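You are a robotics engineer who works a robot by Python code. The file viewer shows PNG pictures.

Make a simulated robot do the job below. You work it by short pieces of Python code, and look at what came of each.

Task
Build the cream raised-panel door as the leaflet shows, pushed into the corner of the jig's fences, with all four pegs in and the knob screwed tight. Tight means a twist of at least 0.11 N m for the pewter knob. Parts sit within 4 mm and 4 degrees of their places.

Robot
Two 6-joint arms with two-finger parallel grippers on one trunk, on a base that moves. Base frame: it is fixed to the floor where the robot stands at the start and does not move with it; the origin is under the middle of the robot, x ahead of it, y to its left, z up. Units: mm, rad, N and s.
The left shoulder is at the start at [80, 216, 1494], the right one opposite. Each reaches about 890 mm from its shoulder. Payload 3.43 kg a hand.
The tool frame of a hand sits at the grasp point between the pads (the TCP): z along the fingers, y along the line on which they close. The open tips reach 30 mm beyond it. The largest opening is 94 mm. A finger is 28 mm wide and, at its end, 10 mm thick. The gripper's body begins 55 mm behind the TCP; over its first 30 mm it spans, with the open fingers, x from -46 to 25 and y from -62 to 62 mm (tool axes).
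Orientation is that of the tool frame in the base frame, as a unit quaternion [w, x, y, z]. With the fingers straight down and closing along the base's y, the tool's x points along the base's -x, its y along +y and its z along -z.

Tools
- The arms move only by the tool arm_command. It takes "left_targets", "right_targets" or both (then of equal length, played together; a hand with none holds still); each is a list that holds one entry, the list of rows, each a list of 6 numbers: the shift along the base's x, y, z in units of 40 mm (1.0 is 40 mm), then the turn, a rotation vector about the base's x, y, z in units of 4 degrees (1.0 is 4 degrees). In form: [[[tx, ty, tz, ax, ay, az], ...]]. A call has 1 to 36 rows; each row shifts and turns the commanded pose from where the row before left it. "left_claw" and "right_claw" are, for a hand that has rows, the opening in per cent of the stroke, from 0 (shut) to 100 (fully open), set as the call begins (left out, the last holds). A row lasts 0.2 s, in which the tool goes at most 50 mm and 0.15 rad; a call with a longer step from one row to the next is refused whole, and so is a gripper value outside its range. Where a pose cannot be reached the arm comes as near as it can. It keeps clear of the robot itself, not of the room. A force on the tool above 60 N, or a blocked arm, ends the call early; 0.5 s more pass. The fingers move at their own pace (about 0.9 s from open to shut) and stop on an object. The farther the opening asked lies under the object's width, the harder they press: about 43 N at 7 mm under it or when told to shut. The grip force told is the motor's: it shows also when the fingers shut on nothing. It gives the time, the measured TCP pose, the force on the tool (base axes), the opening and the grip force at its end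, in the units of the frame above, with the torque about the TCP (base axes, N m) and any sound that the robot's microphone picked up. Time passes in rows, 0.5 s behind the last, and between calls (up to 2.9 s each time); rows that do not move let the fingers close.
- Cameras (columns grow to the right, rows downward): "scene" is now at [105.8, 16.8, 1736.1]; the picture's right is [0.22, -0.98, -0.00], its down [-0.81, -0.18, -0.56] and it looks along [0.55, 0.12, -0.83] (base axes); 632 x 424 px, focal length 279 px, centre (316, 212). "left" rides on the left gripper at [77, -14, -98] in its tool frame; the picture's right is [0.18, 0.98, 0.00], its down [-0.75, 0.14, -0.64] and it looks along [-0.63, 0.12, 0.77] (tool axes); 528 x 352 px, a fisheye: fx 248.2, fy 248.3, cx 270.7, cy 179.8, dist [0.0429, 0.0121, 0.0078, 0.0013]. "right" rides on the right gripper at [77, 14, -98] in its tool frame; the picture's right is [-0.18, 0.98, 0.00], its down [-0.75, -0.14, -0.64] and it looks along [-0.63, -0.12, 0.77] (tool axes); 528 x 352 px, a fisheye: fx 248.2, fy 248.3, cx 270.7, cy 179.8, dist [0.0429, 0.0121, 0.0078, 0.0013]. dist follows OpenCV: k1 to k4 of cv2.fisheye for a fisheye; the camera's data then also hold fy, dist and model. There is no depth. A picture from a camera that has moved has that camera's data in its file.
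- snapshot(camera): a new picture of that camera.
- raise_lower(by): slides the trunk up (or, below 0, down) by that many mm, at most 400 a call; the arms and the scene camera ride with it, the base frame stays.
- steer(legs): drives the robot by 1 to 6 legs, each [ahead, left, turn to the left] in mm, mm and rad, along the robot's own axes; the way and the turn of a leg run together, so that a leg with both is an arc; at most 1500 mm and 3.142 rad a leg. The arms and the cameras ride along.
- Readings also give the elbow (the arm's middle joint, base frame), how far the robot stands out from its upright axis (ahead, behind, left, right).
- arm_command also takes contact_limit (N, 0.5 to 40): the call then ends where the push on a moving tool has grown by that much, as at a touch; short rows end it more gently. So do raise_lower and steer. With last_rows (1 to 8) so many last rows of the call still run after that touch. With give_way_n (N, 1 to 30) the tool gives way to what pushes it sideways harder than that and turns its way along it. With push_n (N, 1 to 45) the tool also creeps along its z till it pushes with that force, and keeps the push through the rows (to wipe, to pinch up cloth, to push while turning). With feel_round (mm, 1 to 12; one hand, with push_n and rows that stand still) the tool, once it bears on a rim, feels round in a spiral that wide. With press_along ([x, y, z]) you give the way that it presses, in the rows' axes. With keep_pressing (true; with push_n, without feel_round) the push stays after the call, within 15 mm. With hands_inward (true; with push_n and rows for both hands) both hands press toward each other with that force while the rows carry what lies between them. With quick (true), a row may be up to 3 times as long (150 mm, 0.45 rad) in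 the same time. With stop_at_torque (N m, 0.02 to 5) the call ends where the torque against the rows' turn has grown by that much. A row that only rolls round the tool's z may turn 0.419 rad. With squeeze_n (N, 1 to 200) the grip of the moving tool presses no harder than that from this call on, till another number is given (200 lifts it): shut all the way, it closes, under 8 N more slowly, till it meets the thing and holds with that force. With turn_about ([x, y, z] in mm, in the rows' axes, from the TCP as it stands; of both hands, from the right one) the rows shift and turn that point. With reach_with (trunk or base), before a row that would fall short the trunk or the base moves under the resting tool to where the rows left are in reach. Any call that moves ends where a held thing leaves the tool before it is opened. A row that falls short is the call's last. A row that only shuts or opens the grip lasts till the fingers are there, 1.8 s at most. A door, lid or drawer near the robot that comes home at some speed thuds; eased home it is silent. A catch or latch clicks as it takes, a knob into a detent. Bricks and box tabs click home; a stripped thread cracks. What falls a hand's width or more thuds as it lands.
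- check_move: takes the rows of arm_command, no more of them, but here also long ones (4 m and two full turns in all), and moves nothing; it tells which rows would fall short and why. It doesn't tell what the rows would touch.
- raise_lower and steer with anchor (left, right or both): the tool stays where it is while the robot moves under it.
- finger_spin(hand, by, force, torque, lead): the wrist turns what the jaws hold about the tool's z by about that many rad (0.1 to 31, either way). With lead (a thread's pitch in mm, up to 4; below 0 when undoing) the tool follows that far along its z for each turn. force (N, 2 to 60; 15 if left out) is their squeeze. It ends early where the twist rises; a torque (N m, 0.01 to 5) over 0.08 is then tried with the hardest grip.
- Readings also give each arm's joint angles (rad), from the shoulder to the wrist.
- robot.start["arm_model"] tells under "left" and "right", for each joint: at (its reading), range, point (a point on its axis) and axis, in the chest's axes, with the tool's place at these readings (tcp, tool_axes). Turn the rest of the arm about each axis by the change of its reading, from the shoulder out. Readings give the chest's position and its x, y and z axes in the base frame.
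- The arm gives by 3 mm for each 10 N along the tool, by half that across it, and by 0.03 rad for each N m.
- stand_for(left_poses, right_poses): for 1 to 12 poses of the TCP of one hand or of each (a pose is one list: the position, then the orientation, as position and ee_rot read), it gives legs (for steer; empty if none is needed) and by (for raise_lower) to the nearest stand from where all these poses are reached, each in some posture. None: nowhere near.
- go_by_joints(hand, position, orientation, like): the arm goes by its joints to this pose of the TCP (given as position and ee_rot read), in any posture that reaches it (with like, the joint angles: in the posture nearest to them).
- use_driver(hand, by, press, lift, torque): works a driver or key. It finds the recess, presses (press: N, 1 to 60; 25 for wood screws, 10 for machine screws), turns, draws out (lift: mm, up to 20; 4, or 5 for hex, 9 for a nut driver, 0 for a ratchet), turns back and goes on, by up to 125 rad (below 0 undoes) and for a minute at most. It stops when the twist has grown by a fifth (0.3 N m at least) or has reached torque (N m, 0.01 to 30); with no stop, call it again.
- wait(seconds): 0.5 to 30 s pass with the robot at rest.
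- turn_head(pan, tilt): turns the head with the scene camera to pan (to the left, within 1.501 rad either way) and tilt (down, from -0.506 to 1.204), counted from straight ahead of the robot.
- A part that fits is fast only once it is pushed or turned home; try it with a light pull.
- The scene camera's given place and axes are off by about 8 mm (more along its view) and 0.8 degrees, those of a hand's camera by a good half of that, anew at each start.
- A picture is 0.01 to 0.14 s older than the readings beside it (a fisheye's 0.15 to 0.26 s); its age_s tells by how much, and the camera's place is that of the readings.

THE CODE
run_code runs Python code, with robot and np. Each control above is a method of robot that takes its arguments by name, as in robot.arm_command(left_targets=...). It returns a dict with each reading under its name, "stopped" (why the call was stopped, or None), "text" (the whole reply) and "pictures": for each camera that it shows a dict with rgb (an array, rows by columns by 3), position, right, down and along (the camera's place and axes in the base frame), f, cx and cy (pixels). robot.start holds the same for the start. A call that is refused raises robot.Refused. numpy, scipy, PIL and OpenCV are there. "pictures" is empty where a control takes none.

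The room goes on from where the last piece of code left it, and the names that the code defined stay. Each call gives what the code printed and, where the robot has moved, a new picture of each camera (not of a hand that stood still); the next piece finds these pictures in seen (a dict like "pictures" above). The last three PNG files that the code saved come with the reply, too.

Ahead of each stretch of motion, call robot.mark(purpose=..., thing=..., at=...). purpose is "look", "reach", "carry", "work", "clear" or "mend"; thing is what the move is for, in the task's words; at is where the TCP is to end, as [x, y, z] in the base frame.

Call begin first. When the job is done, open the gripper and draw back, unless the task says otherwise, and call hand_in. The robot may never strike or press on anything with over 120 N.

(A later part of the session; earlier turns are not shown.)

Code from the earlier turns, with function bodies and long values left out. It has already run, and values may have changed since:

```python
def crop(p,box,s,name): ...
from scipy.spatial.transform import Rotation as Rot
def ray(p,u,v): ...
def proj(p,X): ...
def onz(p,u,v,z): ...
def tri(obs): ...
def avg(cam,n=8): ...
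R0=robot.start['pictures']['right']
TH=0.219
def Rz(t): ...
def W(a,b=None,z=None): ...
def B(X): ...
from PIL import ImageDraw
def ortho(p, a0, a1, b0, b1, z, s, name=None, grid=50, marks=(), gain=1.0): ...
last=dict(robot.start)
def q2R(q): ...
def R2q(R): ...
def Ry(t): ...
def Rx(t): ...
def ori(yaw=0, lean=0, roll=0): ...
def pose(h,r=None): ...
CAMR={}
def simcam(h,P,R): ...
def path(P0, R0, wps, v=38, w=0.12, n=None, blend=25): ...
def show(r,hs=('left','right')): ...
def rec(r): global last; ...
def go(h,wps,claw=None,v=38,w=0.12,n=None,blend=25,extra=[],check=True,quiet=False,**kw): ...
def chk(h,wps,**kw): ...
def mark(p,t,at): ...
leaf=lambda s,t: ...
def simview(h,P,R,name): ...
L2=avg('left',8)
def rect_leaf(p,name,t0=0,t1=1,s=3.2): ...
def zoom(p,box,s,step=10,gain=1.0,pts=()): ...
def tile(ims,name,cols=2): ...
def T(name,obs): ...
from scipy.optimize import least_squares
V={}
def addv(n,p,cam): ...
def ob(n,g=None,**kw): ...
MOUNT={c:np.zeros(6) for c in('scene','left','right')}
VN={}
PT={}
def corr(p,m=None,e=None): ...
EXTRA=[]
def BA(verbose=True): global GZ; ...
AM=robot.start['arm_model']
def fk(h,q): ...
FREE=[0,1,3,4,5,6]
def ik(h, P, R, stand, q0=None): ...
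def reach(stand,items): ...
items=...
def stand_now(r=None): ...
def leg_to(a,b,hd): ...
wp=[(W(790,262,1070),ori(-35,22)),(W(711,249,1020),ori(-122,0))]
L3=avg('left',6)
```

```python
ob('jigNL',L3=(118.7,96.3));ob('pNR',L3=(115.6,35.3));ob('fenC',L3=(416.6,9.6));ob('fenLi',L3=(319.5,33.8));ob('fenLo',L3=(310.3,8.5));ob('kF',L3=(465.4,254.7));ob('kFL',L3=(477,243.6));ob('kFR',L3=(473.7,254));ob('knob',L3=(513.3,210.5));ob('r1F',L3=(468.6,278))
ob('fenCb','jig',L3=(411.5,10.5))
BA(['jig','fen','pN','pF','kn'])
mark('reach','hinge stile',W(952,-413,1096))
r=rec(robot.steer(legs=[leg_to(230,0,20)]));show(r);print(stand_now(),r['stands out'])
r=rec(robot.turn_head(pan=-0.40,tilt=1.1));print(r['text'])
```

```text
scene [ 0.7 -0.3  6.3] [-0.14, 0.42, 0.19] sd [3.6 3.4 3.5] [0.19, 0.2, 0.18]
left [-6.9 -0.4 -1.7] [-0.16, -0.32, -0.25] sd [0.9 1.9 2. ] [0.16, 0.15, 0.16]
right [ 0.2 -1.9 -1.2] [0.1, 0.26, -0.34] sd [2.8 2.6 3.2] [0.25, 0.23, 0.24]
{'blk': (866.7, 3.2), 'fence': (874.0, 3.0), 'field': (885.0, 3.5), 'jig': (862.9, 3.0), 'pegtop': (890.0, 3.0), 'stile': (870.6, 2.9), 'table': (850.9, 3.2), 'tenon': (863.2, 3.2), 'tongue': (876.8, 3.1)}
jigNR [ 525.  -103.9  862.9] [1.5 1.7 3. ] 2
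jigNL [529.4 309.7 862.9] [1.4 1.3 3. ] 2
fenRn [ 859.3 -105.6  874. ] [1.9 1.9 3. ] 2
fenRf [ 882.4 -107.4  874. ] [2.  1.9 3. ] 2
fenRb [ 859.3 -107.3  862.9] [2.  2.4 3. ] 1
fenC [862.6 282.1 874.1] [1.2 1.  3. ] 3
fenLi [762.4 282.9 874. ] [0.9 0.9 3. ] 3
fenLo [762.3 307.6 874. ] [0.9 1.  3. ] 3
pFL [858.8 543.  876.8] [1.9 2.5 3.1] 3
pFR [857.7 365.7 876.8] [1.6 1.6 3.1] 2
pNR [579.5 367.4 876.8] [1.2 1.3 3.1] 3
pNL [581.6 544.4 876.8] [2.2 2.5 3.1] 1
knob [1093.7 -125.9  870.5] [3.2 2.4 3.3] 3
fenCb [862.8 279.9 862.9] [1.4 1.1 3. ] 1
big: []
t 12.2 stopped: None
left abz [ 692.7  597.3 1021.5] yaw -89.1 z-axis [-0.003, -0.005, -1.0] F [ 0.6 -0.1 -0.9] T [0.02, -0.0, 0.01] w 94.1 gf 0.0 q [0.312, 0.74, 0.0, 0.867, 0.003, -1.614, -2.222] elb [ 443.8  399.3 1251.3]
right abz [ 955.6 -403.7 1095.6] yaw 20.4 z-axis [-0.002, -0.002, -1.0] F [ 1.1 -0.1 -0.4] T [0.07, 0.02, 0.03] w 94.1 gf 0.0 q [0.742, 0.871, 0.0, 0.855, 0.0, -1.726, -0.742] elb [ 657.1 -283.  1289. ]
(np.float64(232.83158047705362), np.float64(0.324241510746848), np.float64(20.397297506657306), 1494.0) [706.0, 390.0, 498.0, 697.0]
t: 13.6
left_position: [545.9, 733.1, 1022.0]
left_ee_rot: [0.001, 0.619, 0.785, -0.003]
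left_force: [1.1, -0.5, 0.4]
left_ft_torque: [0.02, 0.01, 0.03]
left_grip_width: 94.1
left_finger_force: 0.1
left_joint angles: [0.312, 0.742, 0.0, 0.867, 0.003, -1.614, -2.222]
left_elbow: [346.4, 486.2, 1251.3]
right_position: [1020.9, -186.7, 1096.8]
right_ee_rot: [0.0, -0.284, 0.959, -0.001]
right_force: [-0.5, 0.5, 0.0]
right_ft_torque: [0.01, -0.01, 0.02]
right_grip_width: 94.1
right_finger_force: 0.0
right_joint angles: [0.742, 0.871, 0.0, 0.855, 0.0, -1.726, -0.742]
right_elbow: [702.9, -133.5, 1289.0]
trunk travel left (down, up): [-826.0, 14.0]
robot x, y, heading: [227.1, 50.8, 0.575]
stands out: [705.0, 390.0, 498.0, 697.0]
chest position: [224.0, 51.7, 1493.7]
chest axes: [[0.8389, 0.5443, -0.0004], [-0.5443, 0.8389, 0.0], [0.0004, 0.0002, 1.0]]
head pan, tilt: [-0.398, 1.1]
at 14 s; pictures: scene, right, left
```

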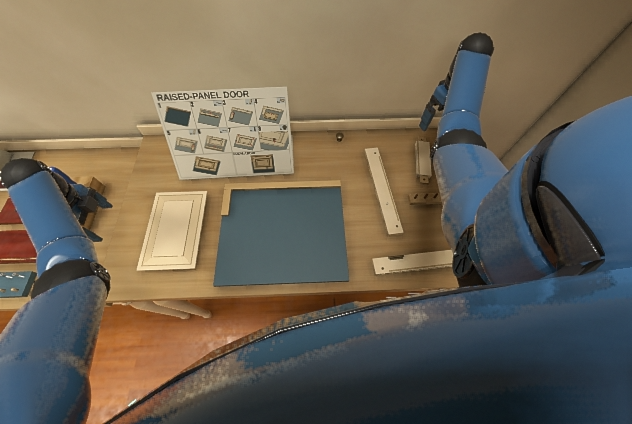

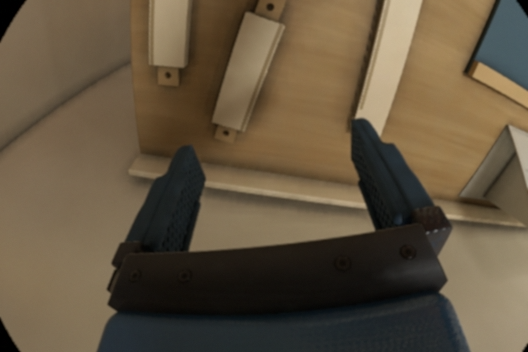

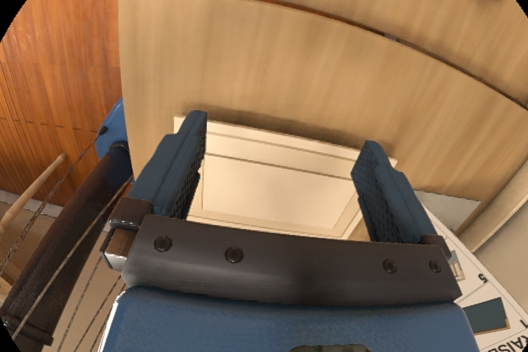

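```python
S2=avg('scene',10);addv('S2',S2,'scene');R1=avg('right',8);addv('R1',R1,'right');L4=avg('left',6);addv('L4',L4,'left')
def zp(v,names,s=10,hw=14,cols=5,name='a.png',gain=1.2):
    p=corr(V[v]);ims=[]
    for n in names:
        u,w_=proj(p,W(PT[n]))
        if not(0<=u<p['rgb'].shape[1] and 0<=w_<p['rgb'].shape[0]):continue
        x0=int(round(u))-hw;y0=int(round(w_))-hw
        im=zoom(p,(x0,y0,x0+2*hw+1,y0+2*hw+1),s,5,gain,[W(PT[n])]);ImageDraw.Draw(im).text((30,im.height-14),'%s %.1f %.1f'%(n,u,w_),fill=(255,0,255));ims.append(im)
    tile(ims,name,cols)
zoom(R1,(135,0,305,155),8,gain=1.2,pts=[]).save('a.png')
zp('S2',['jigNR','jigNL','fenRn','fenRf','fenC','fenLi','fenLo','pFL','pFR','pNR','pNL','hL','hNL','hFL','kN','kF','kNL','kNR','kFL','kFR','knob'],12,10,6,'b.png')
tile([zoom(R1,(450,40,510,100),10),zoom(R1,(340,70,400,140),10),zoom(L4,(160,100,220,160),10),zoom(L4,(370,135,430,195),10)],'c.png')
```

```text
at 14 s; pictures: a.png, b.png, c.png
```

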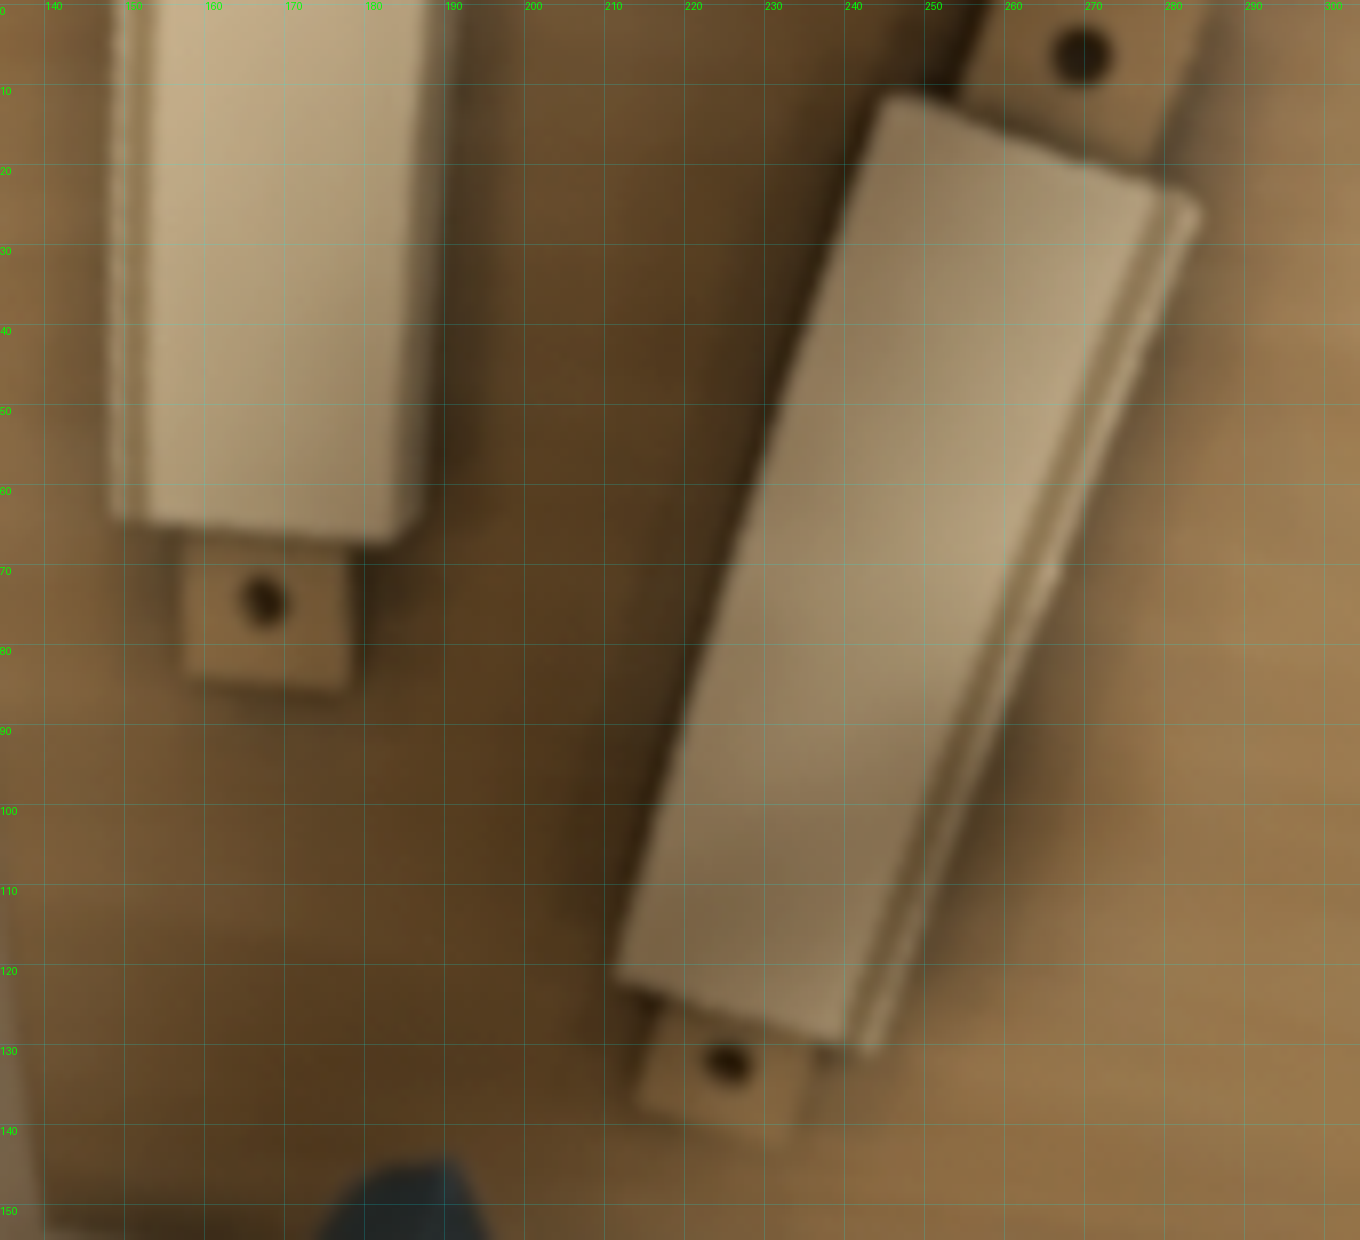

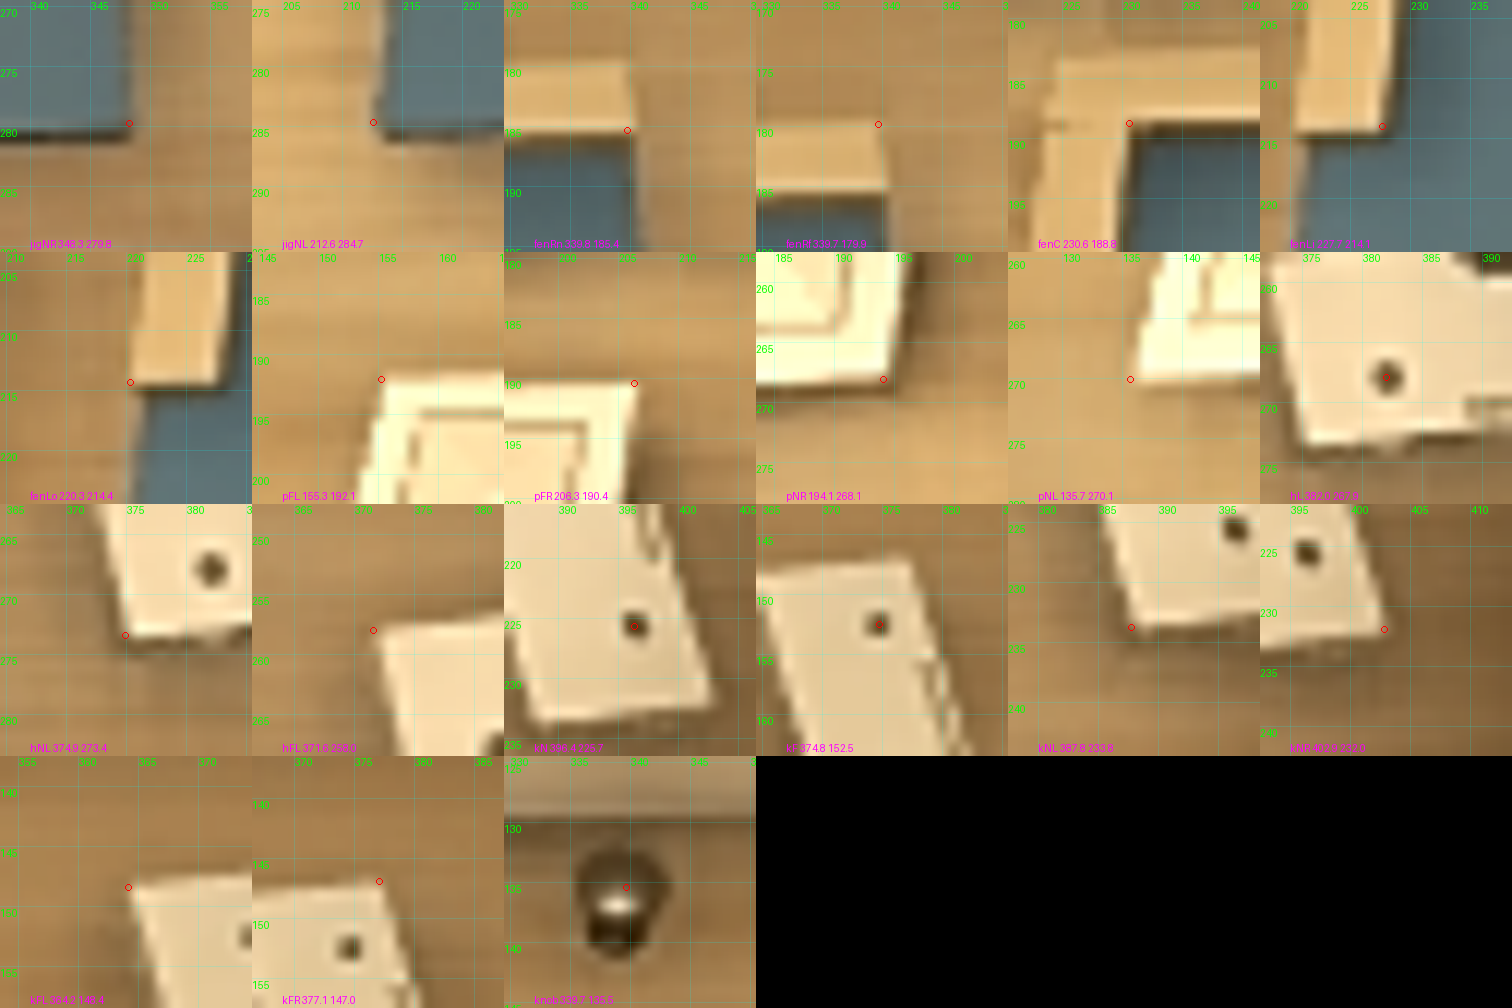

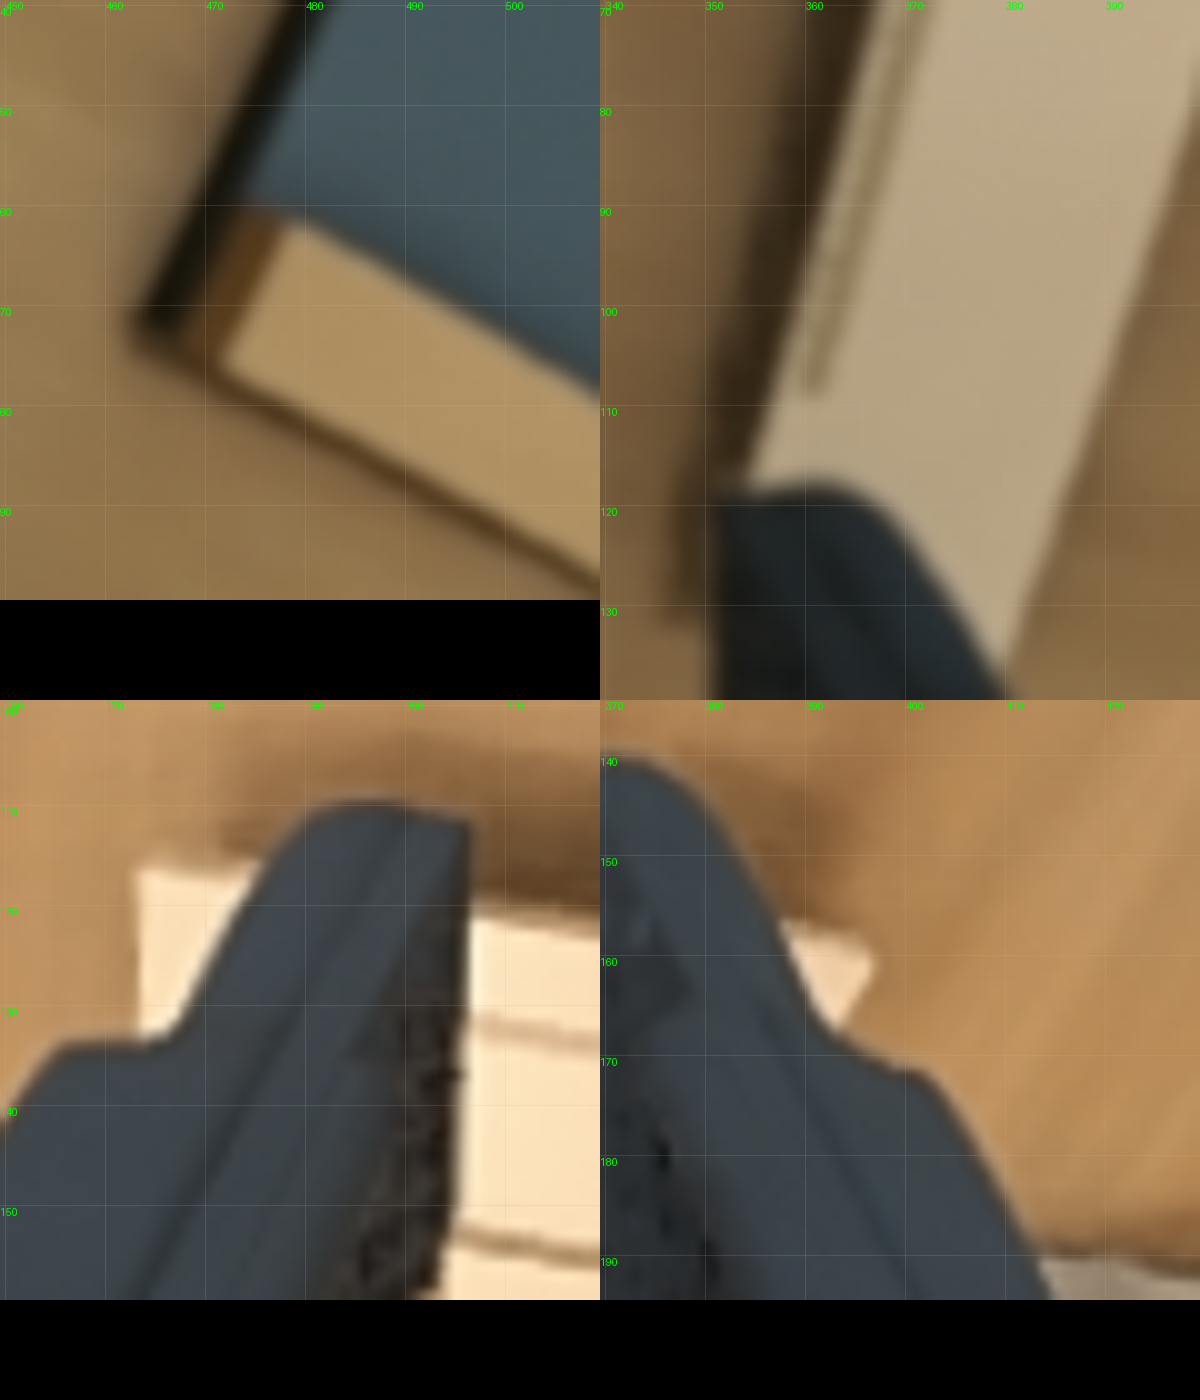

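```python
for n,uv in dict(jigNR=(348.5,280),jigNL=(213,285.2),fenRn=(340.4,185.5),fenRf=(339.7,179.7),fenC=(230.6,188.6),fenLi=(227.5,214.5),fenLo=(220.3,214.5),pFL=(155.4,191.9),pFR=(206.5,190.2),pNR=(194.2,268.4),pNL=(136.1,270.2),hL=(382.0,267.9),kN=(395.6,225.6),kF=(374.7,152.5),kNL=(387.8,233.8),kNR=(402.1,232.2),kFL=(364.3,148.3),kFR=(377.2,147.1),hNL=(375,273.5),hFL=(371.7,257.9)).items():ob(n,S2=uv)
ob('r1N',R1=(269.6,6.5));ob('r1F',R1=(225.4,132.4));ob('r2F',R1=(167.5,74.6));ob('fenRn',R1=(478.7,61.8));ob('fenRf',R1=(471.3,76.5));ob('pNL',L4=(173,116.3));ob('pFL',L4=(397.2,160.7))
ob('r1cNR','stile',R1=(245.3,10.3));ob('r1cFR','stile',R1=(211,121.6));ob('r1cNL','stile',R1=(279.3,23));ob('r1cFL','stile',R1=(239.3,130));ob('r2cFL','stile',R1=(183,67.7));ob('r2cFR','stile',R1=(153,65))
ob('r1tFR','tenon',R1=(213.5,137.8));ob('r1tFL','tenon',R1=(233,143));ob('r2tFR','tenon',R1=(157.5,84));ob('r2tFL','tenon',R1=(178.2,86))
BA(['jig','fen','pN','pF','r1','r2','h'])
tile([zoom(L2,(170,100,230,190),7,gain=2),zoom(L2,(335,130,395,220),7,gain=2),zoom(R0,(160,135,220,225),7,gain=2.5),zoom(R0,(335,105,395,195),7,gain=2.5)],'a.png',4)
for h in('left','right'):
    p=simcam(h,np.zeros(3),np.eye(3));p['cam']=h;p['name']=None;p=corr(p)
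    print(h,[proj(p,[x,y,30]) for y in(-47,47) for x in(14,-14)])
```

```text
scene [-2.  -2.8  7.9] [-0.28, 0.57, 0.32] sd [3.  2.9 2.9] [0.16, 0.17, 0.14]
left [-6.9 -0.1 -1.2] [-0.08, -0.43, -0.15] sd [0.8 1.8 1.9] [0.15, 0.13, 0.13]
right [ 1.7 -2.7 -2.1] [0.17, 0.27, -0.35] sd [2.5 2.4 2.5] [0.24, 0.18, 0.17]
{'blk': (866.9, 2.9), 'fence': (874.2, 2.7), 'field': (886.0, 3.1), 'jig': (862.9, 2.7), 'pegtop': (890.0, 2.8), 'stile': (870.9, 2.7), 'table': (851.0, 3.0), 'tenon': (862.9, 2.9), 'tongue': (877.8, 2.6)}
jigNR [ 524.8 -103.3  862.9] [1.3 1.5 2.7] 3
jigNL [529.7 309.5 862.9] [1.2 1.1 2.7] 3
fenRn [ 858.  -106.5  874.2] [1.6 1.6 2.7] 4
fenRf [ 882.  -107.6  874.2] [1.6 1.5 2.7] 4
fenRb [ 858.4 -107.9  862.9] [1.8 2.2 2.7] 1
fenC [862.6 281.1 874.2] [1.1 0.9 2.7] 4
fenLi [762.5 282.3 874.2] [0.8 0.8 2.7] 4
fenLo [762.5 306.9 874.2] [0.8 0.8 2.7] 4
pFL [859.  540.1 877.9] [1.1 1.3 2.6] 5
pFR [857.6 363.9 877.8] [1.1 1.1 2.6] 3
pNR [580.4 366.8 877.8] [1.  1.  2.6] 4
pNL [583.3 542.7 877.8] [1.2 1.3 2.6] 3
hL [ 554.4 -210.   870.9] [1.5 1.7 2.7] 3
hR [ 574.8 -518.8  870.9] [2.1 2.4 2.7] 2
hNL [ 538.4 -185.7  870.9] [1.5 1.6 2.7] 3
hFL [ 587.6 -182.3  870.9] [1.4 1.6 2.7] 3
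hNR [ 560.2 -545.1  870.9] [2.1 2.4 2.7] 2
hFR [ 611.1 -541.4  870.9] [2.2 2.4 2.7] 2
r1N [ 878.5 -416.9  862.9] [2.1 2.2 2.9] 4
r1F [1065.8 -451.4  862.9] [2.7 2.5 2.9] 4
r2N [ 794.5 -539.4  862.9] [2.4 2.9 2.9] 2
r2F [ 984.1 -541.8  862.9] [2.6 2.8 2.9] 3
fenCb [862.8 278.9 862.9] [1.2 1.  2.7] 1
r1cNR [ 887.6 -444.5  870.9] [2.2 2.4 2.7] 1
r1cFR [1045.9 -473.5  870.9] [2.8 2.6 2.7] 1
r1cNL [ 896.1 -401.9  870.9] [2.1 2.3 2.7] 1
r1cFL [1053.3 -430.7  870.9] [2.7 2.5 2.7] 1
r2cFL [ 969.9 -516.7  870.9] [2.5 2.7 2.7] 1
r2cFR [ 969.5 -559.9  870.9] [2.6 2.9 2.7] 1
r1tFR [1077.8 -469.6  862.9] [3.  2.7 2.9] 1
r1tFL [1082.3 -438.4  862.9] [3.  2.6 2.9] 1
r2tFR [ 999.6 -557.4  862.9] [2.7 3.  2.9] 1
r2tFL [ 999.8 -525.8  862.9] [2.7 2.8 2.9] 1
big: []
left [array([206.9, 110.2]), array([205.3, 150.4]), array([361.7, 137.1]), array([346.1, 172. ])]
right [array([188.3, 141.7]), array([203.1, 176.4]), array([343.5, 116.8]), array([343.9, 156.3])]
at 14 s; pictures: a.png
```

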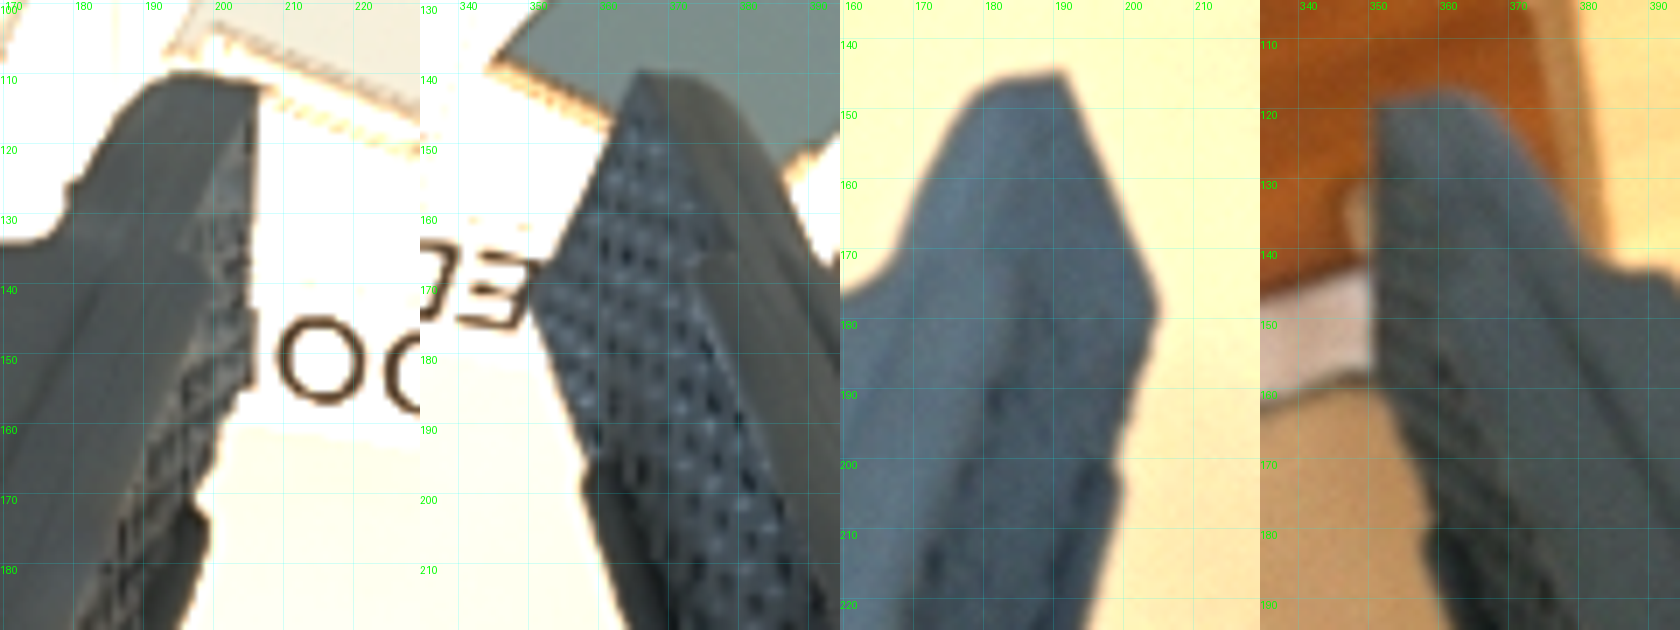

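```python
FT={'left':np.array([(206.6,111.7),(205.3,153),(365.8,139.8),(349.7,173.3)]),'right':np.array([(191.3,144.2),(205.3,178.3),(350.7,119),(350.3,158)])}
FP=np.array([[x,y,30] for y in(-47.05,47.05) for x in(13.7,-13.7)])
TC={h:dict(simcam(h,np.zeros(3),np.eye(3)),cam=h,name=None) for h in FT}
# exact nominal mount from the reported camera data of all views
def fing(Pd,G,Md,Ed): return np.concatenate([(proj(corr(TC[h],Md[h],np.zeros(6)),FP)-FT[h]).ravel()/1.0 for h in FT])
EXTRA[:]=[fing]
BA(['jig','fen','pN','pF','r1','r2','h','k','peg'])
print(fing(None,None,MOUNT,None))
for v in V:print(v,VN[v][:3],np.round(np.degrees(VN[v][3:]),2).tolist())
for h in FT:print(h,np.round(CAMR[h].T,3).tolist())
```

```text
scene [-1.4 -1.9  9.3] [-0.33, 0.6, 0.3] sd [2.8 2.7 1.7] [0.16, 0.15, 0.11]
left [-7.9 -1.6  1.8] [0.01, -0.41, -0.15] sd [0.4 0.5 0.8] [0.14, 0.11, 0.1]
right [-1.4 -4.3  1.4] [0.21, 0.3, -0.34] sd [0.6 0.7 0.9] [0.23, 0.16, 0.13]
{'blk': (862.4, 1.6), 'fence': (870.0, 1.1), 'field': (882.3, 2.0), 'jig': (858.9, 1.3), 'pegtop': (885.5, 1.4), 'stile': (866.5, 1.2), 'table': (846.5, 1.7), 'tenon': (858.1, 1.5), 'tongue': (874.3, 1.1)}
jigNR [ 524.8 -104.7  858.9] [0.9 1.2 1.3] 3
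jigNL [529.6 309.  858.9] [1.  0.9 1.3] 3
fenRn [ 859.  -108.1  869.9] [1.2 1.1 1.1] 4
fenRf [ 883.  -109.2  870. ] [1.2 1.1 1.1] 4
fenRb [ 859.2 -109.4  858.9] [1.5 2.  1.3] 1
fenC [863.3 280.6 870. ] [1.  0.8 1.1] 4
fenLi [762.8 281.8 870. ] [0.8 0.7 1.1] 4
fenLo [762.9 306.4 870. ] [0.8 0.8 1.1] 4
pFL [859.  539.4 874.3] [1.  1.1 1.1] 5
pFR [857.8 363.3 874.3] [1.1 1.  1.1] 3
pNR [580.5 366.3 874.3] [0.9 0.8 1.1] 4
pNL [583.  542.2 874.3] [1.  1.1 1.1] 3
hL [ 554.7 -211.9  866.5] [1.  1.2 1.2] 3
hR [ 575.1 -521.5  866.5] [1.3 1.3 1.2] 2
hNL [ 538.5 -187.5  866.6] [1.  1.1 1.2] 3
hFL [ 587.9 -184.1  866.6] [1.  1.1 1.2] 3
hNR [ 560.5 -547.8  866.5] [1.3 1.3 1.2] 2
hFR [ 611.5 -544.1  866.5] [1.4 1.3 1.2] 2
kN [ 694.9 -281.6  866.5] [1.1 1.2 1.2] 4
kF [1002.3 -254.7  866.5] [1.6 1.3 1.2] 5
kNL [ 667.2 -248.9  866.5] [1.1 1.2 1.2] 3
kNR [ 670.9 -298.6  866.5] [1.2 1.3 1.2] 3
kFL [1024.  -217.1  866.6] [1.6 1.3 1.2] 4
kFR [1028.6 -267.8  866.5] [1.7 1.3 1.2] 5
r1N [ 879.7 -419.3  858.2] [1.3 1.  1.5] 4
r1F [1067.5 -453.8  858.1] [1.8 1.3 1.6] 4
r2N [ 795.6 -542.3  858.1] [1.8 1.9 1.6] 2
r2F [ 985.6 -544.5  858.1] [1.6 1.5 1.6] 3
peg1 [ 801.3 -366.2  885.6] [1.4 1.3 1.4] 3
peg2 [ 800.8 -401.2  885.5] [1.4 1.3 1.4] 3
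peg3 [ 800.4 -436.3  885.5] [1.5 1.3 1.4] 3
peg4 [ 800.2 -471.3  885.5] [1.7 1.8 1.4] 2
knob [1093.  -127.9  866.4] [2.4 1.9 1.9] 3
fenCb [863.4 278.5 858.9] [1.1 0.9 1.3] 1
r1cNR [ 888.8 -447.   866.5] [1.3 1.1 1.2] 1
r1cFR [1047.3 -475.9  866.5] [1.8 1.4 1.2] 1
r1cNL [ 897.3 -404.3  866.5] [1.3 1.1 1.2] 1
r1cFL [1054.7 -433.1  866.5] [1.8 1.3 1.2] 1
r2cFL [ 971.3 -519.3  866.5] [1.5 1.4 1.2] 1
r2cFR [ 970.8 -562.5  866.5] [1.6 1.6 1.2] 1
r1tFR [1079.5 -472.1  858.1] [2.1 1.5 1.6] 1
r1tFL [1084.  -440.8  858.1] [2.1 1.4 1.6] 1
r2tFR [1001.1 -560.1  858.1] [1.7 1.7 1.6] 1
r2tFL [1001.3 -528.4  858.1] [1.7 1.6 1.6] 1
big: []
[ 0.3  0.5  0.  -0.7 -1.  -0.2 -0.7  0.9 -0.2 -0.3  0.5  0.2 -0.3 -0.1 -0.2  0.1]
S0 [-0.  -0.  -0.1] [-0.02, 0.01, 0.01]
L0 [-0.2  0.1  0.4] [-0.07, -0.04, -0.03]
L1 [-0.4 -0.4 -0. ] [-0.01, 0.06, 0.0]
R0 [-0.  -0.3 -0.1] [-0.02, 0.01, -0.01]
S1 [-0.  -0.  -0.1] [0.01, -0.01, -0.02]
L3 [ 1.3 -0.2 -0.2] [-0.04, -0.07, 0.04]
S2 [0.2 0.1 0.1] [-0.01, 0.01, -0.02]
R1 [-0.5  0.4  0.1] [0.03, 0.03, 0.07]
L4 [-0.1  0.4 -0.1] [0.02, 0.02, 0.03]
left [[0.183, 0.983, -0.003], [-0.753, 0.138, -0.643], [-0.632, 0.119, 0.766]]
right [[-0.183, 0.983, -0.001], [-0.753, -0.141, -0.643], [-0.633, -0.117, 0.766]]
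at 14 s; pictures: none, as the robot has not moved
```

```python
old=TH;TH=0.2077
for n in PT:PT[n]=PT[n]@Rz(old).T@Rz(TH)
BA(['jig','fen','pN','pF','h'])
def tilt(R,ax,deg): return Rot.from_rotvec(W(*ax)*np.radians(deg)).as_matrix()@R
hc=np.mean([PT[n] for n in('hNL','hFL','hNR','hFR')],0);d=PT['hL']-PT['hR'];hy=np.degrees(np.arctan2(d[1],d[0]));print(hc,hy)
wp=[(W(660,-385,1020),ori(78)),(W(hc[0],hc[1],945),ori(hy))]
r=chk('right',wp)
mark('reach','hinge stile',W(hc[0],hc[1],879.5))
r=go('right',wp,claw=80,blend=60)
```

```text
scene [-1.4 -1.9  9.3] [-0.33, 0.6, 0.3] sd [2.8 2.7 1.7] [0.16, 0.15, 0.11]
left [-7.9 -1.6  1.8] [0.01, -0.41, -0.15] sd [0.4 0.5 0.8] [0.14, 0.11, 0.1]
right [-1.4 -4.3  1.4] [0.21, 0.3, -0.34] sd [0.6 0.7 0.9] [0.23, 0.16, 0.13]
{'blk': (862.4, 1.6), 'fence': (870.0, 1.1), 'field': (882.3, 2.0), 'jig': (858.9, 1.3), 'pegtop': (885.5, 1.4), 'stile': (866.5, 1.2), 'table': (846.5, 1.7), 'tenon': (858.1, 1.5), 'tongue': (874.3, 1.1)}
jigNR [526.  -98.8 858.9] [0.9 1.2 1.3] 3
jigNL [526.1 314.9 858.9] [1.  0.9 1.3] 3
fenRn [860.1 -98.4 869.9] [1.2 1.1 1.1] 4
fenRf [884.2 -99.3 870. ] [1.2 1.1 1.1] 4
fenRb [860.4 -99.7 858.9] [1.5 2.  1.3] 1
fenC [860.1 290.3 870. ] [1.  0.8 1.1] 4
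fenLi [759.6 290.4 870. ] [0.8 0.7 1.1] 4
fenLo [759.4 315.1 870. ] [0.8 0.8 1.1] 4
pFL [852.9 549.1 874.3] [1.  1.1 1.1] 5
pFR [853.6 372.9 874.3] [1.1 1.  1.1] 3
pNR [576.3 372.9 874.3] [0.9 0.8 1.1] 4
pNL [576.9 548.8 874.3] [1.  1.1 1.1] 3
hL [ 557.  -205.6  866.5] [1.  1.2 1.2] 3
hR [ 580.9 -515.   866.5] [1.3 1.3 1.2] 2
hNL [ 540.6 -181.4  866.6] [1.  1.1 1.2] 3
hFL [ 590.  -177.5  866.6] [1.  1.1 1.2] 3
hNR [ 566.7 -541.4  866.5] [1.3 1.3 1.2] 2
hFR [ 617.6 -537.1  866.5] [1.4 1.3 1.2] 2
fenCb [860.2 288.2 858.9] [1.1 0.9 1.3] 1
big: []
[ 578.7 -359.4  866.6] 94.42067424698637
14 rows: every row is in reach
t 16.7 stopped: None
right abz [ 579.2 -360.3  946.7] yaw 93.5 z-axis [0.0, 0.0, -1.0] F [-0.4 -0.2  0.3] T [0.05, -0.02, 0.0] w 74.9 gf 0.1 q [1.141, -0.222, 0.0, 1.972, 0.002, -1.749, -2.405] elb [ 349.8 -135.8 1131.2]
at 17 s; pictures: scene, right
```

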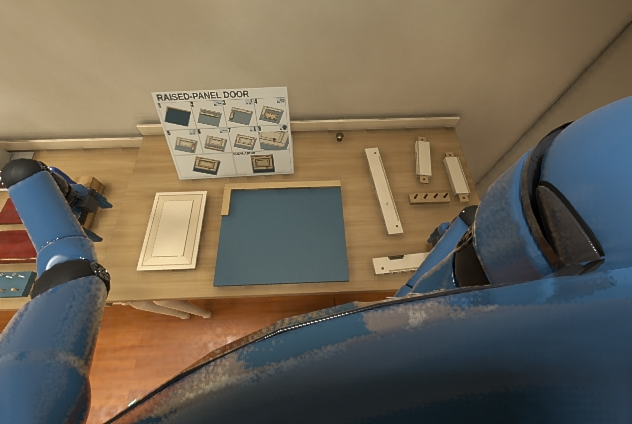

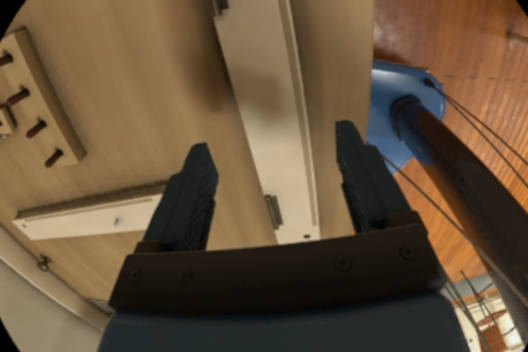

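```python
R2=avg('right',8);addv('R2',R2,'right')
zp('R2',['hL','hFL','kF','kFL','kFR','peg1','peg2','peg3','peg4','blkNL','blkNLb','r1N','knob'],12,12,5,'a.png')
ortho(corr(R2),520,640,-470,-160,866.5,4,'b.png',grid=10,marks=[PT[n] for n in('hL','hNL','hFL')]+[hc])
print(pose('right',robot.snapshot(camera='right')) if 'right_position' in robot.snapshot(camera='right') else robot.snapshot(camera='right').keys())
```

```text
dict_keys(['stopped', 'text', 'taken', 'pictures'])
at 17 s; pictures: a.png, b.png
```

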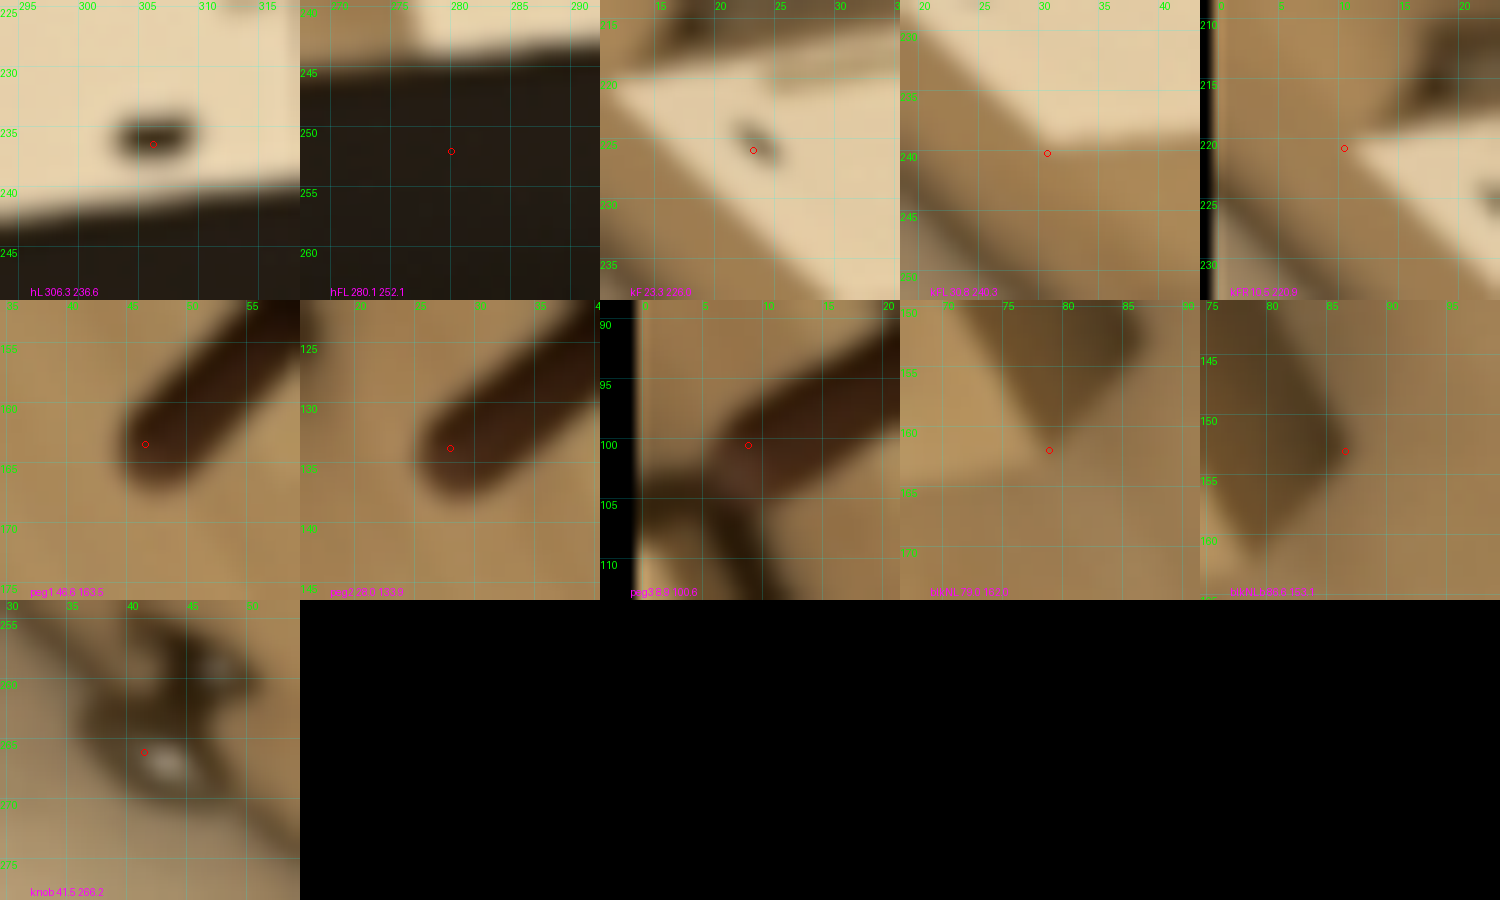

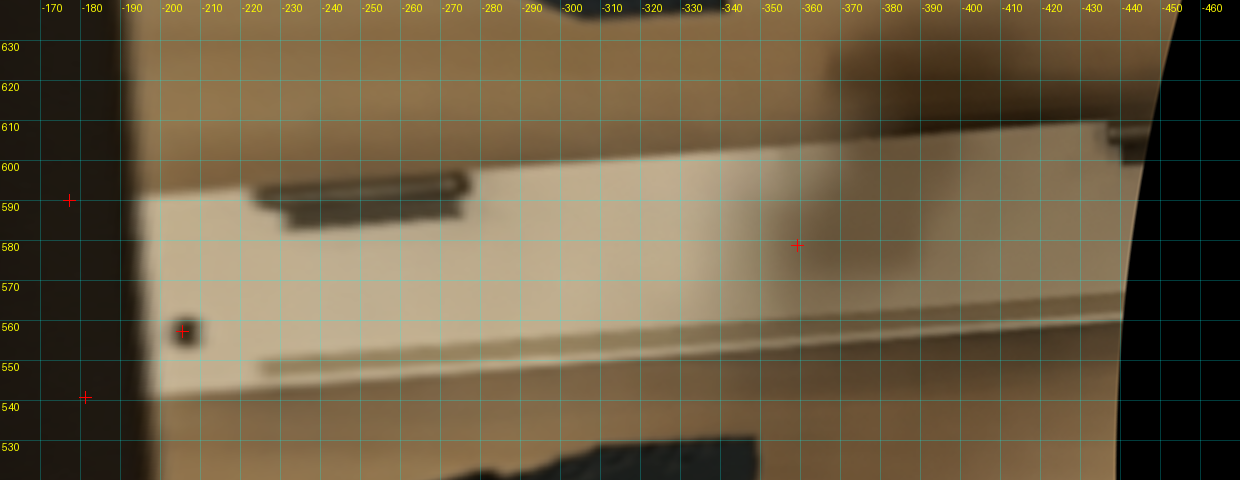

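```python
ob('hL',R2=(306.4,235.9));ob('kF',R2=(23.6,225.6));ob('kFL',R2=(31.2,239.4));ob('kFR',R2=(11,220.2));ob('peg1',R2=(47.3,164));ob('peg2',R2=(28.7,134.7));ob('blkNL',R2=(78.5,162.5));ob('knob',R2=(42.5,265.7))
BA(['h'])
Z0=[0.]*6
r=go('right',[(W(578.8,-359.6,880),ori(94.4))],v=22)
r=rec(robot.arm_command(right_targets=[[Z0]],right_claw=0));show(r,['right']);print(r['text'])
```

```text
scene [-1.2 -1.4  9.4] [-0.29, 0.59, 0.27] sd [2.7 2.6 1.6] [0.16, 0.15, 0.1]
left [-7.9 -1.7  1.8] [-0.01, -0.39, -0.17] sd [0.4 0.5 0.8] [0.13, 0.1, 0.1]
right [-1.1 -4.8  1.1] [0.04, 0.23, -0.37] sd [0.5 0.5 0.8] [0.16, 0.12, 0.1]
{'blk': (863.0, 1.2), 'fence': (869.9, 1.0), 'field': (882.2, 2.0), 'jig': (858.8, 1.2), 'pegtop': (885.8, 1.1), 'stile': (866.5, 0.9), 'table': (846.6, 1.4), 'tenon': (858.4, 1.3), 'tongue': (874.2, 1.0)}
hL [ 557.2 -205.9  866.5] [0.8 0.9 0.9] 4
hR [ 581.3 -515.   866.5] [1.1 1.1 0.9] 2
hNL [ 540.9 -181.6  866.5] [0.8 1.  0.9] 3
hFL [ 590.2 -177.6  866.5] [0.9 1.  0.9] 3
hNR [ 567.1 -541.5  866.5] [1.1 1.1 0.9] 2
hFR [ 618.1 -537.2  866.5] [1.2 1.1 0.9] 2
big: []
t 18.2 stopped: None
right abz [ 580.9 -359.2  881.1] yaw 94.5 z-axis [-0.003, 0.003, -1.0] F [-0.1  0.6  0.2] T [-0.0, -0.02, 0.0] w 74.9 gf 0.0 q [1.134, -0.208, 0.0, 1.751, 0.0, -1.548, -2.416] elb [ 355.2 -141.7 1131.1]
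t 19.5 stopped: None
right abz [ 581.6 -360.3  880.8] yaw 94.5 z-axis [-0.001, 0.002, -1.0] F [ 1.  -0.7  0. ] T [0.05, -0.0, 0.01] w 49.6 gf 43.1 q [1.136, -0.206, 0.0, 1.749, 0.0, -1.546, -2.417] elb [ 353.5 -140.4 1130.9]
t: 19.5
left_position: [544.7, 733.6, 1022.5]
left_ee_rot: [0.001, 0.619, 0.785, -0.003]
left_force: [0.1, 0.1, 0.1]
left_mean force: [-0.01, 0.18, -0.08]
left_ft_torque: [-0.02, -0.03, -0.01]
left_grip_width: 94.1
left_finger_force: 0.0
left_joint angles: [0.312, 0.742, 0.0, 0.867, 0.003, -1.614, -2.222]
left_elbow: [346.4, 486.2, 1251.3]
right_position: [643.4, -232.6, 880.8]
right_ee_rot: [0.0, 0.801, -0.599, -0.001]
right_force: [1.1, -0.5, 0.0]
right_mean force: [-0.18, 0.1, 0.22]
right_ft_torque: [0.05, 0.01, 0.01]
right_grip_width: 49.6
right_finger_force: 43.1
right_joint angles: [1.136, -0.206, 0.0, 1.749, 0.0, -1.546, -2.417]
right_elbow: [374.9, -64.5, 1130.9]
right joints allow a turn about the tool's z of: [5.411, -0.524]
trunk travel left (down, up): [-826.0, 14.0]
robot x, y, heading: [227.1, 50.9, 0.575]
stands out: [705.0, 390.0, 499.0, 565.0]
chest position: [223.5, 51.7, 1493.8]
chest axes: [[0.8389, 0.5443, -0.0001], [-0.5443, 0.8389, -0.0001], [0.0, 0.0002, 1.0]]
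head pan, tilt: [-0.398, 1.1]
at 20 s; pictures: scene, right
```

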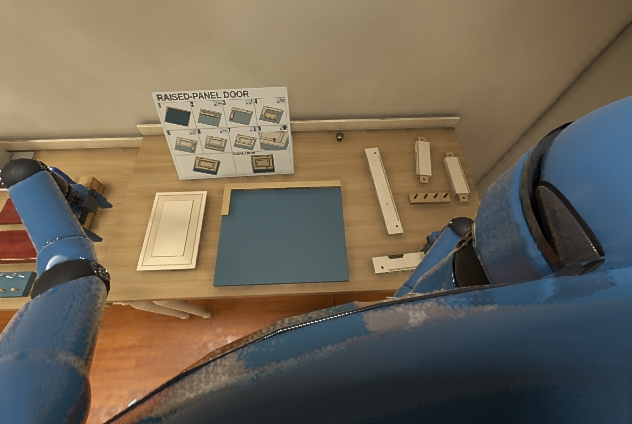

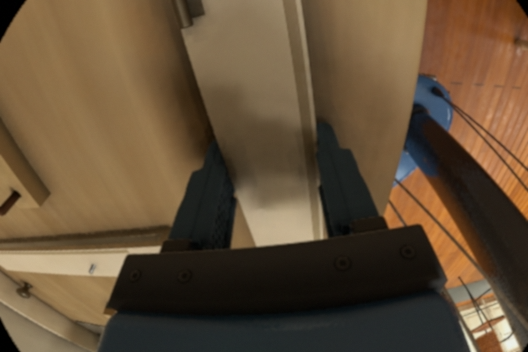

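```python
EST={h:pose(h) for h in('left','right')}
EST['right']=(W(581,-359.7,880.8),ori(94.5))
def upd(h,rows,r,k=0.4):
    P,R=EST[h];Pm,Rm=pose(h,r)
    for x in rows: P=P+40*np.array(x[:3]);R=Rot.from_rotvec(np.radians(4)*np.array(x[3:])).as_matrix()@R
    e=Pm-P
    if r.get('stopped') or np.linalg.norm(e)>4 or k>=1: EST[h]=(Pm,Rm)
    else: EST[h]=(P+k*e,Rot.from_rotvec(k*Rot.from_matrix(Rm@R.T).as_rotvec()).as_matrix()@R)
    return B(e)
def sync():
    for h in EST:EST[h]=pose(h)
def go(h,wps,claw=None,v=38,w=0.12,n=None,blend=25,extra=[],k=0.4,**kw):
    P,R=EST[h];rows=path(P,R,wps,v,w,n,blend)+extra
    return send(h,rows,claw,k,**kw)
def send(h,rows,claw=None,k=0.4,**kw):
    a={h+'_targets':[rows]}
    if claw is not None:a[h+'_claw']=claw
    r=rec(robot.arm_command(**a,**kw));e=upd(h,rows,r,k);show(r,(h,))
    print('   meas-cmd',e,'est',B(EST[h][0]),'meanF',B(r[h+'_mean force']) if h+'_mean force' in r else None)
    known=('t:','left_','right_','trunk','robot x','stands','chest','head','left joints','right joints')
    for l in r['text'].split('\n'):
        if not l.startswith(known):print('   >>',l)
    return r
def row(da=0,db=0,dz=0,rot=(0,0,0)): return [float(x) for x in np.r_[W(da,db,dz)/40,W(*rot)/4]]
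def chk(h,wps,**kw):
    P,R=EST[h];rows=path(P,R,wps,**kw);r=robot.check_move(**{h+'_targets':[rows]});print(len(rows),'rows:',r['text']);return r
wp=[(W(581,-359.7,935),ori(94.5)),(W(790,60,935),ori(90)),(W(810,100,915),ori(90)),(W(810,100,899),ori(90))]
r=chk('right',wp,v=34)
mark('carry','hinge stile',W(810,110,893))
if 'every row' in r['text']: r=go('right',wp,v=34,blend=18)
```

```text
20 rows: right hand would fall short: row 3, 4, 5, 6, 7, 8, 9, 10, 11, 12, 13, 14, 15, 16, 17, 18, 19 (row 3: the arm would meet the robot's body; short by 16.0 mm and 0.0 rad; another posture of the arm reaches the last pose; with reach_with the robot looks for a place from which the rows are in reach)
at 20 s; pictures: scene
```

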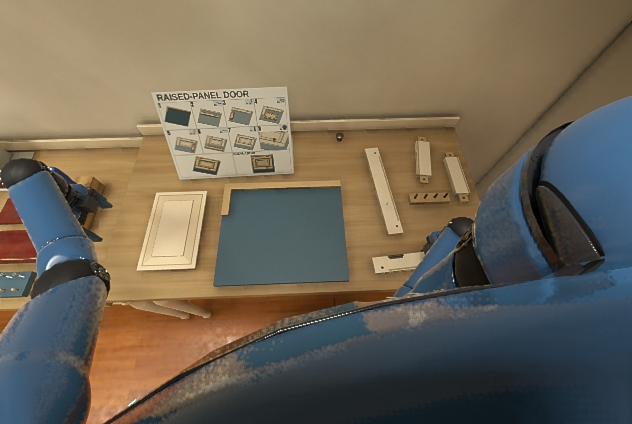

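```python
wp=[(W(588,-359.7,935),ori(94.5)),(W(700,-290,945),ori(93)),(W(795,40,935),ori(90)),(W(810,100,915),ori(90)),(W(810,100,899),ori(90))]
r=chk('right',wp,v=34,blend=18)
if 'every row' in r['text']: r=go('right',wp,v=34,blend=18)
```

```text
20 rows: every row is in reach
t 23.5 stopped: stopped in row 18 (right hand): the held thing left the tool; the commanded pose is now the measured one
right abz [792.3  29.  937.5] yaw 90.2 z-axis [-0.003, -0.005, -1.0] F [ 0.7 -0.2  0.5] T [0.01, -0.0, 0.0] w 0.0 gf 32.9 q [-0.08, 0.283, 0.0, 1.356, 0.0, -1.646, -1.126] elb [ 503.6 -107.4 1155.1]
   meas-cmd [-17.7 -71.   38.5] est [792.3  29.  937.5] meanF None
   >> stopped in row 18 (right hand): the held thing left the tool; the commanded pose is now the measured one
at 23 s; pictures: scene, right
```

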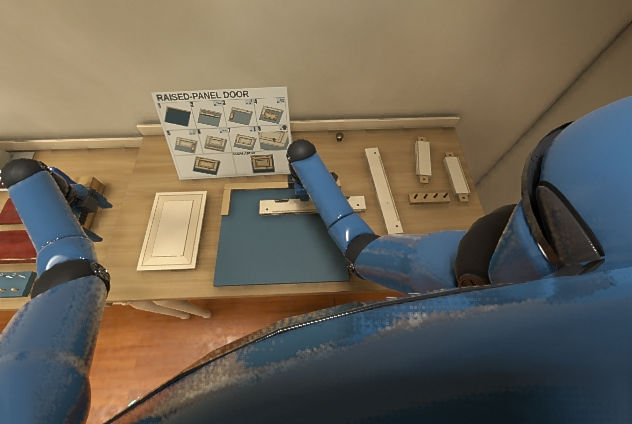

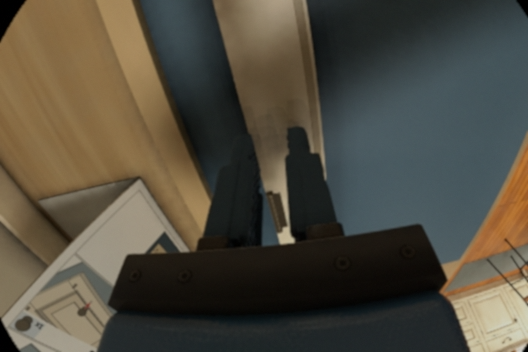

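```python
print(r['text'])
R3=avg('right',6);addv('R3',R3,'right');S3=avg('scene',6);addv('S3',S3,'scene')
crop(R3,(0,0,528,352),2.5,'a.png')
ortho(corr(S3),500,920,-330,350,879,2,'b.png')
ortho(corr(R3),700,900,-80,300,879,3.5,'c.png',grid=10)
```

```text
t: 23.5
left_position: [545.7, 732.3, 1023.3]
left_ee_rot: [0.001, 0.619, 0.785, -0.003]
left_force: [-1.0, 0.3, 0.2]
left_ft_torque: [-0.01, 0.02, 0.01]
left_grip_width: 94.1
left_finger_force: 0.0
left_joint angles: [0.312, 0.742, 0.0, 0.867, 0.003, -1.614, -2.222]
left_elbow: [346.4, 486.2, 1251.3]
right_position: [769.3, 191.8, 937.5]
right_ee_rot: [0.003, 0.778, -0.629, 0.001]
right_force: [0.7, -0.1, 0.5]
right_ft_torque: [0.01, 0.0, 0.0]
right_grip_width: 0.0
right_finger_force: 32.9
right_joint angles: [-0.08, 0.283, 0.0, 1.356, 0.0, -1.646, -1.126]
right_elbow: [514.9, -1.2, 1155.1]
right joints allow a turn about the tool's z of: [4.014, -1.745]
trunk travel left (down, up): [-826.0, 14.0]
robot x, y, heading: [227.2, 50.9, 0.575]
stands out: [705.0, 390.0, 498.0, 362.0]
chest position: [223.8, 50.5, 1494.4]
chest axes: [[0.8389, 0.5443, 0.0005], [-0.5443, 0.8389, 0.0007], [0.0, -0.0009, 1.0]]
head pan, tilt: [-0.398, 1.1]
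stopped in row 18 (right hand): the held thing left the tool; the commanded pose is now the measured one
at 23 s; pictures: a.png, b.png, c.png
```

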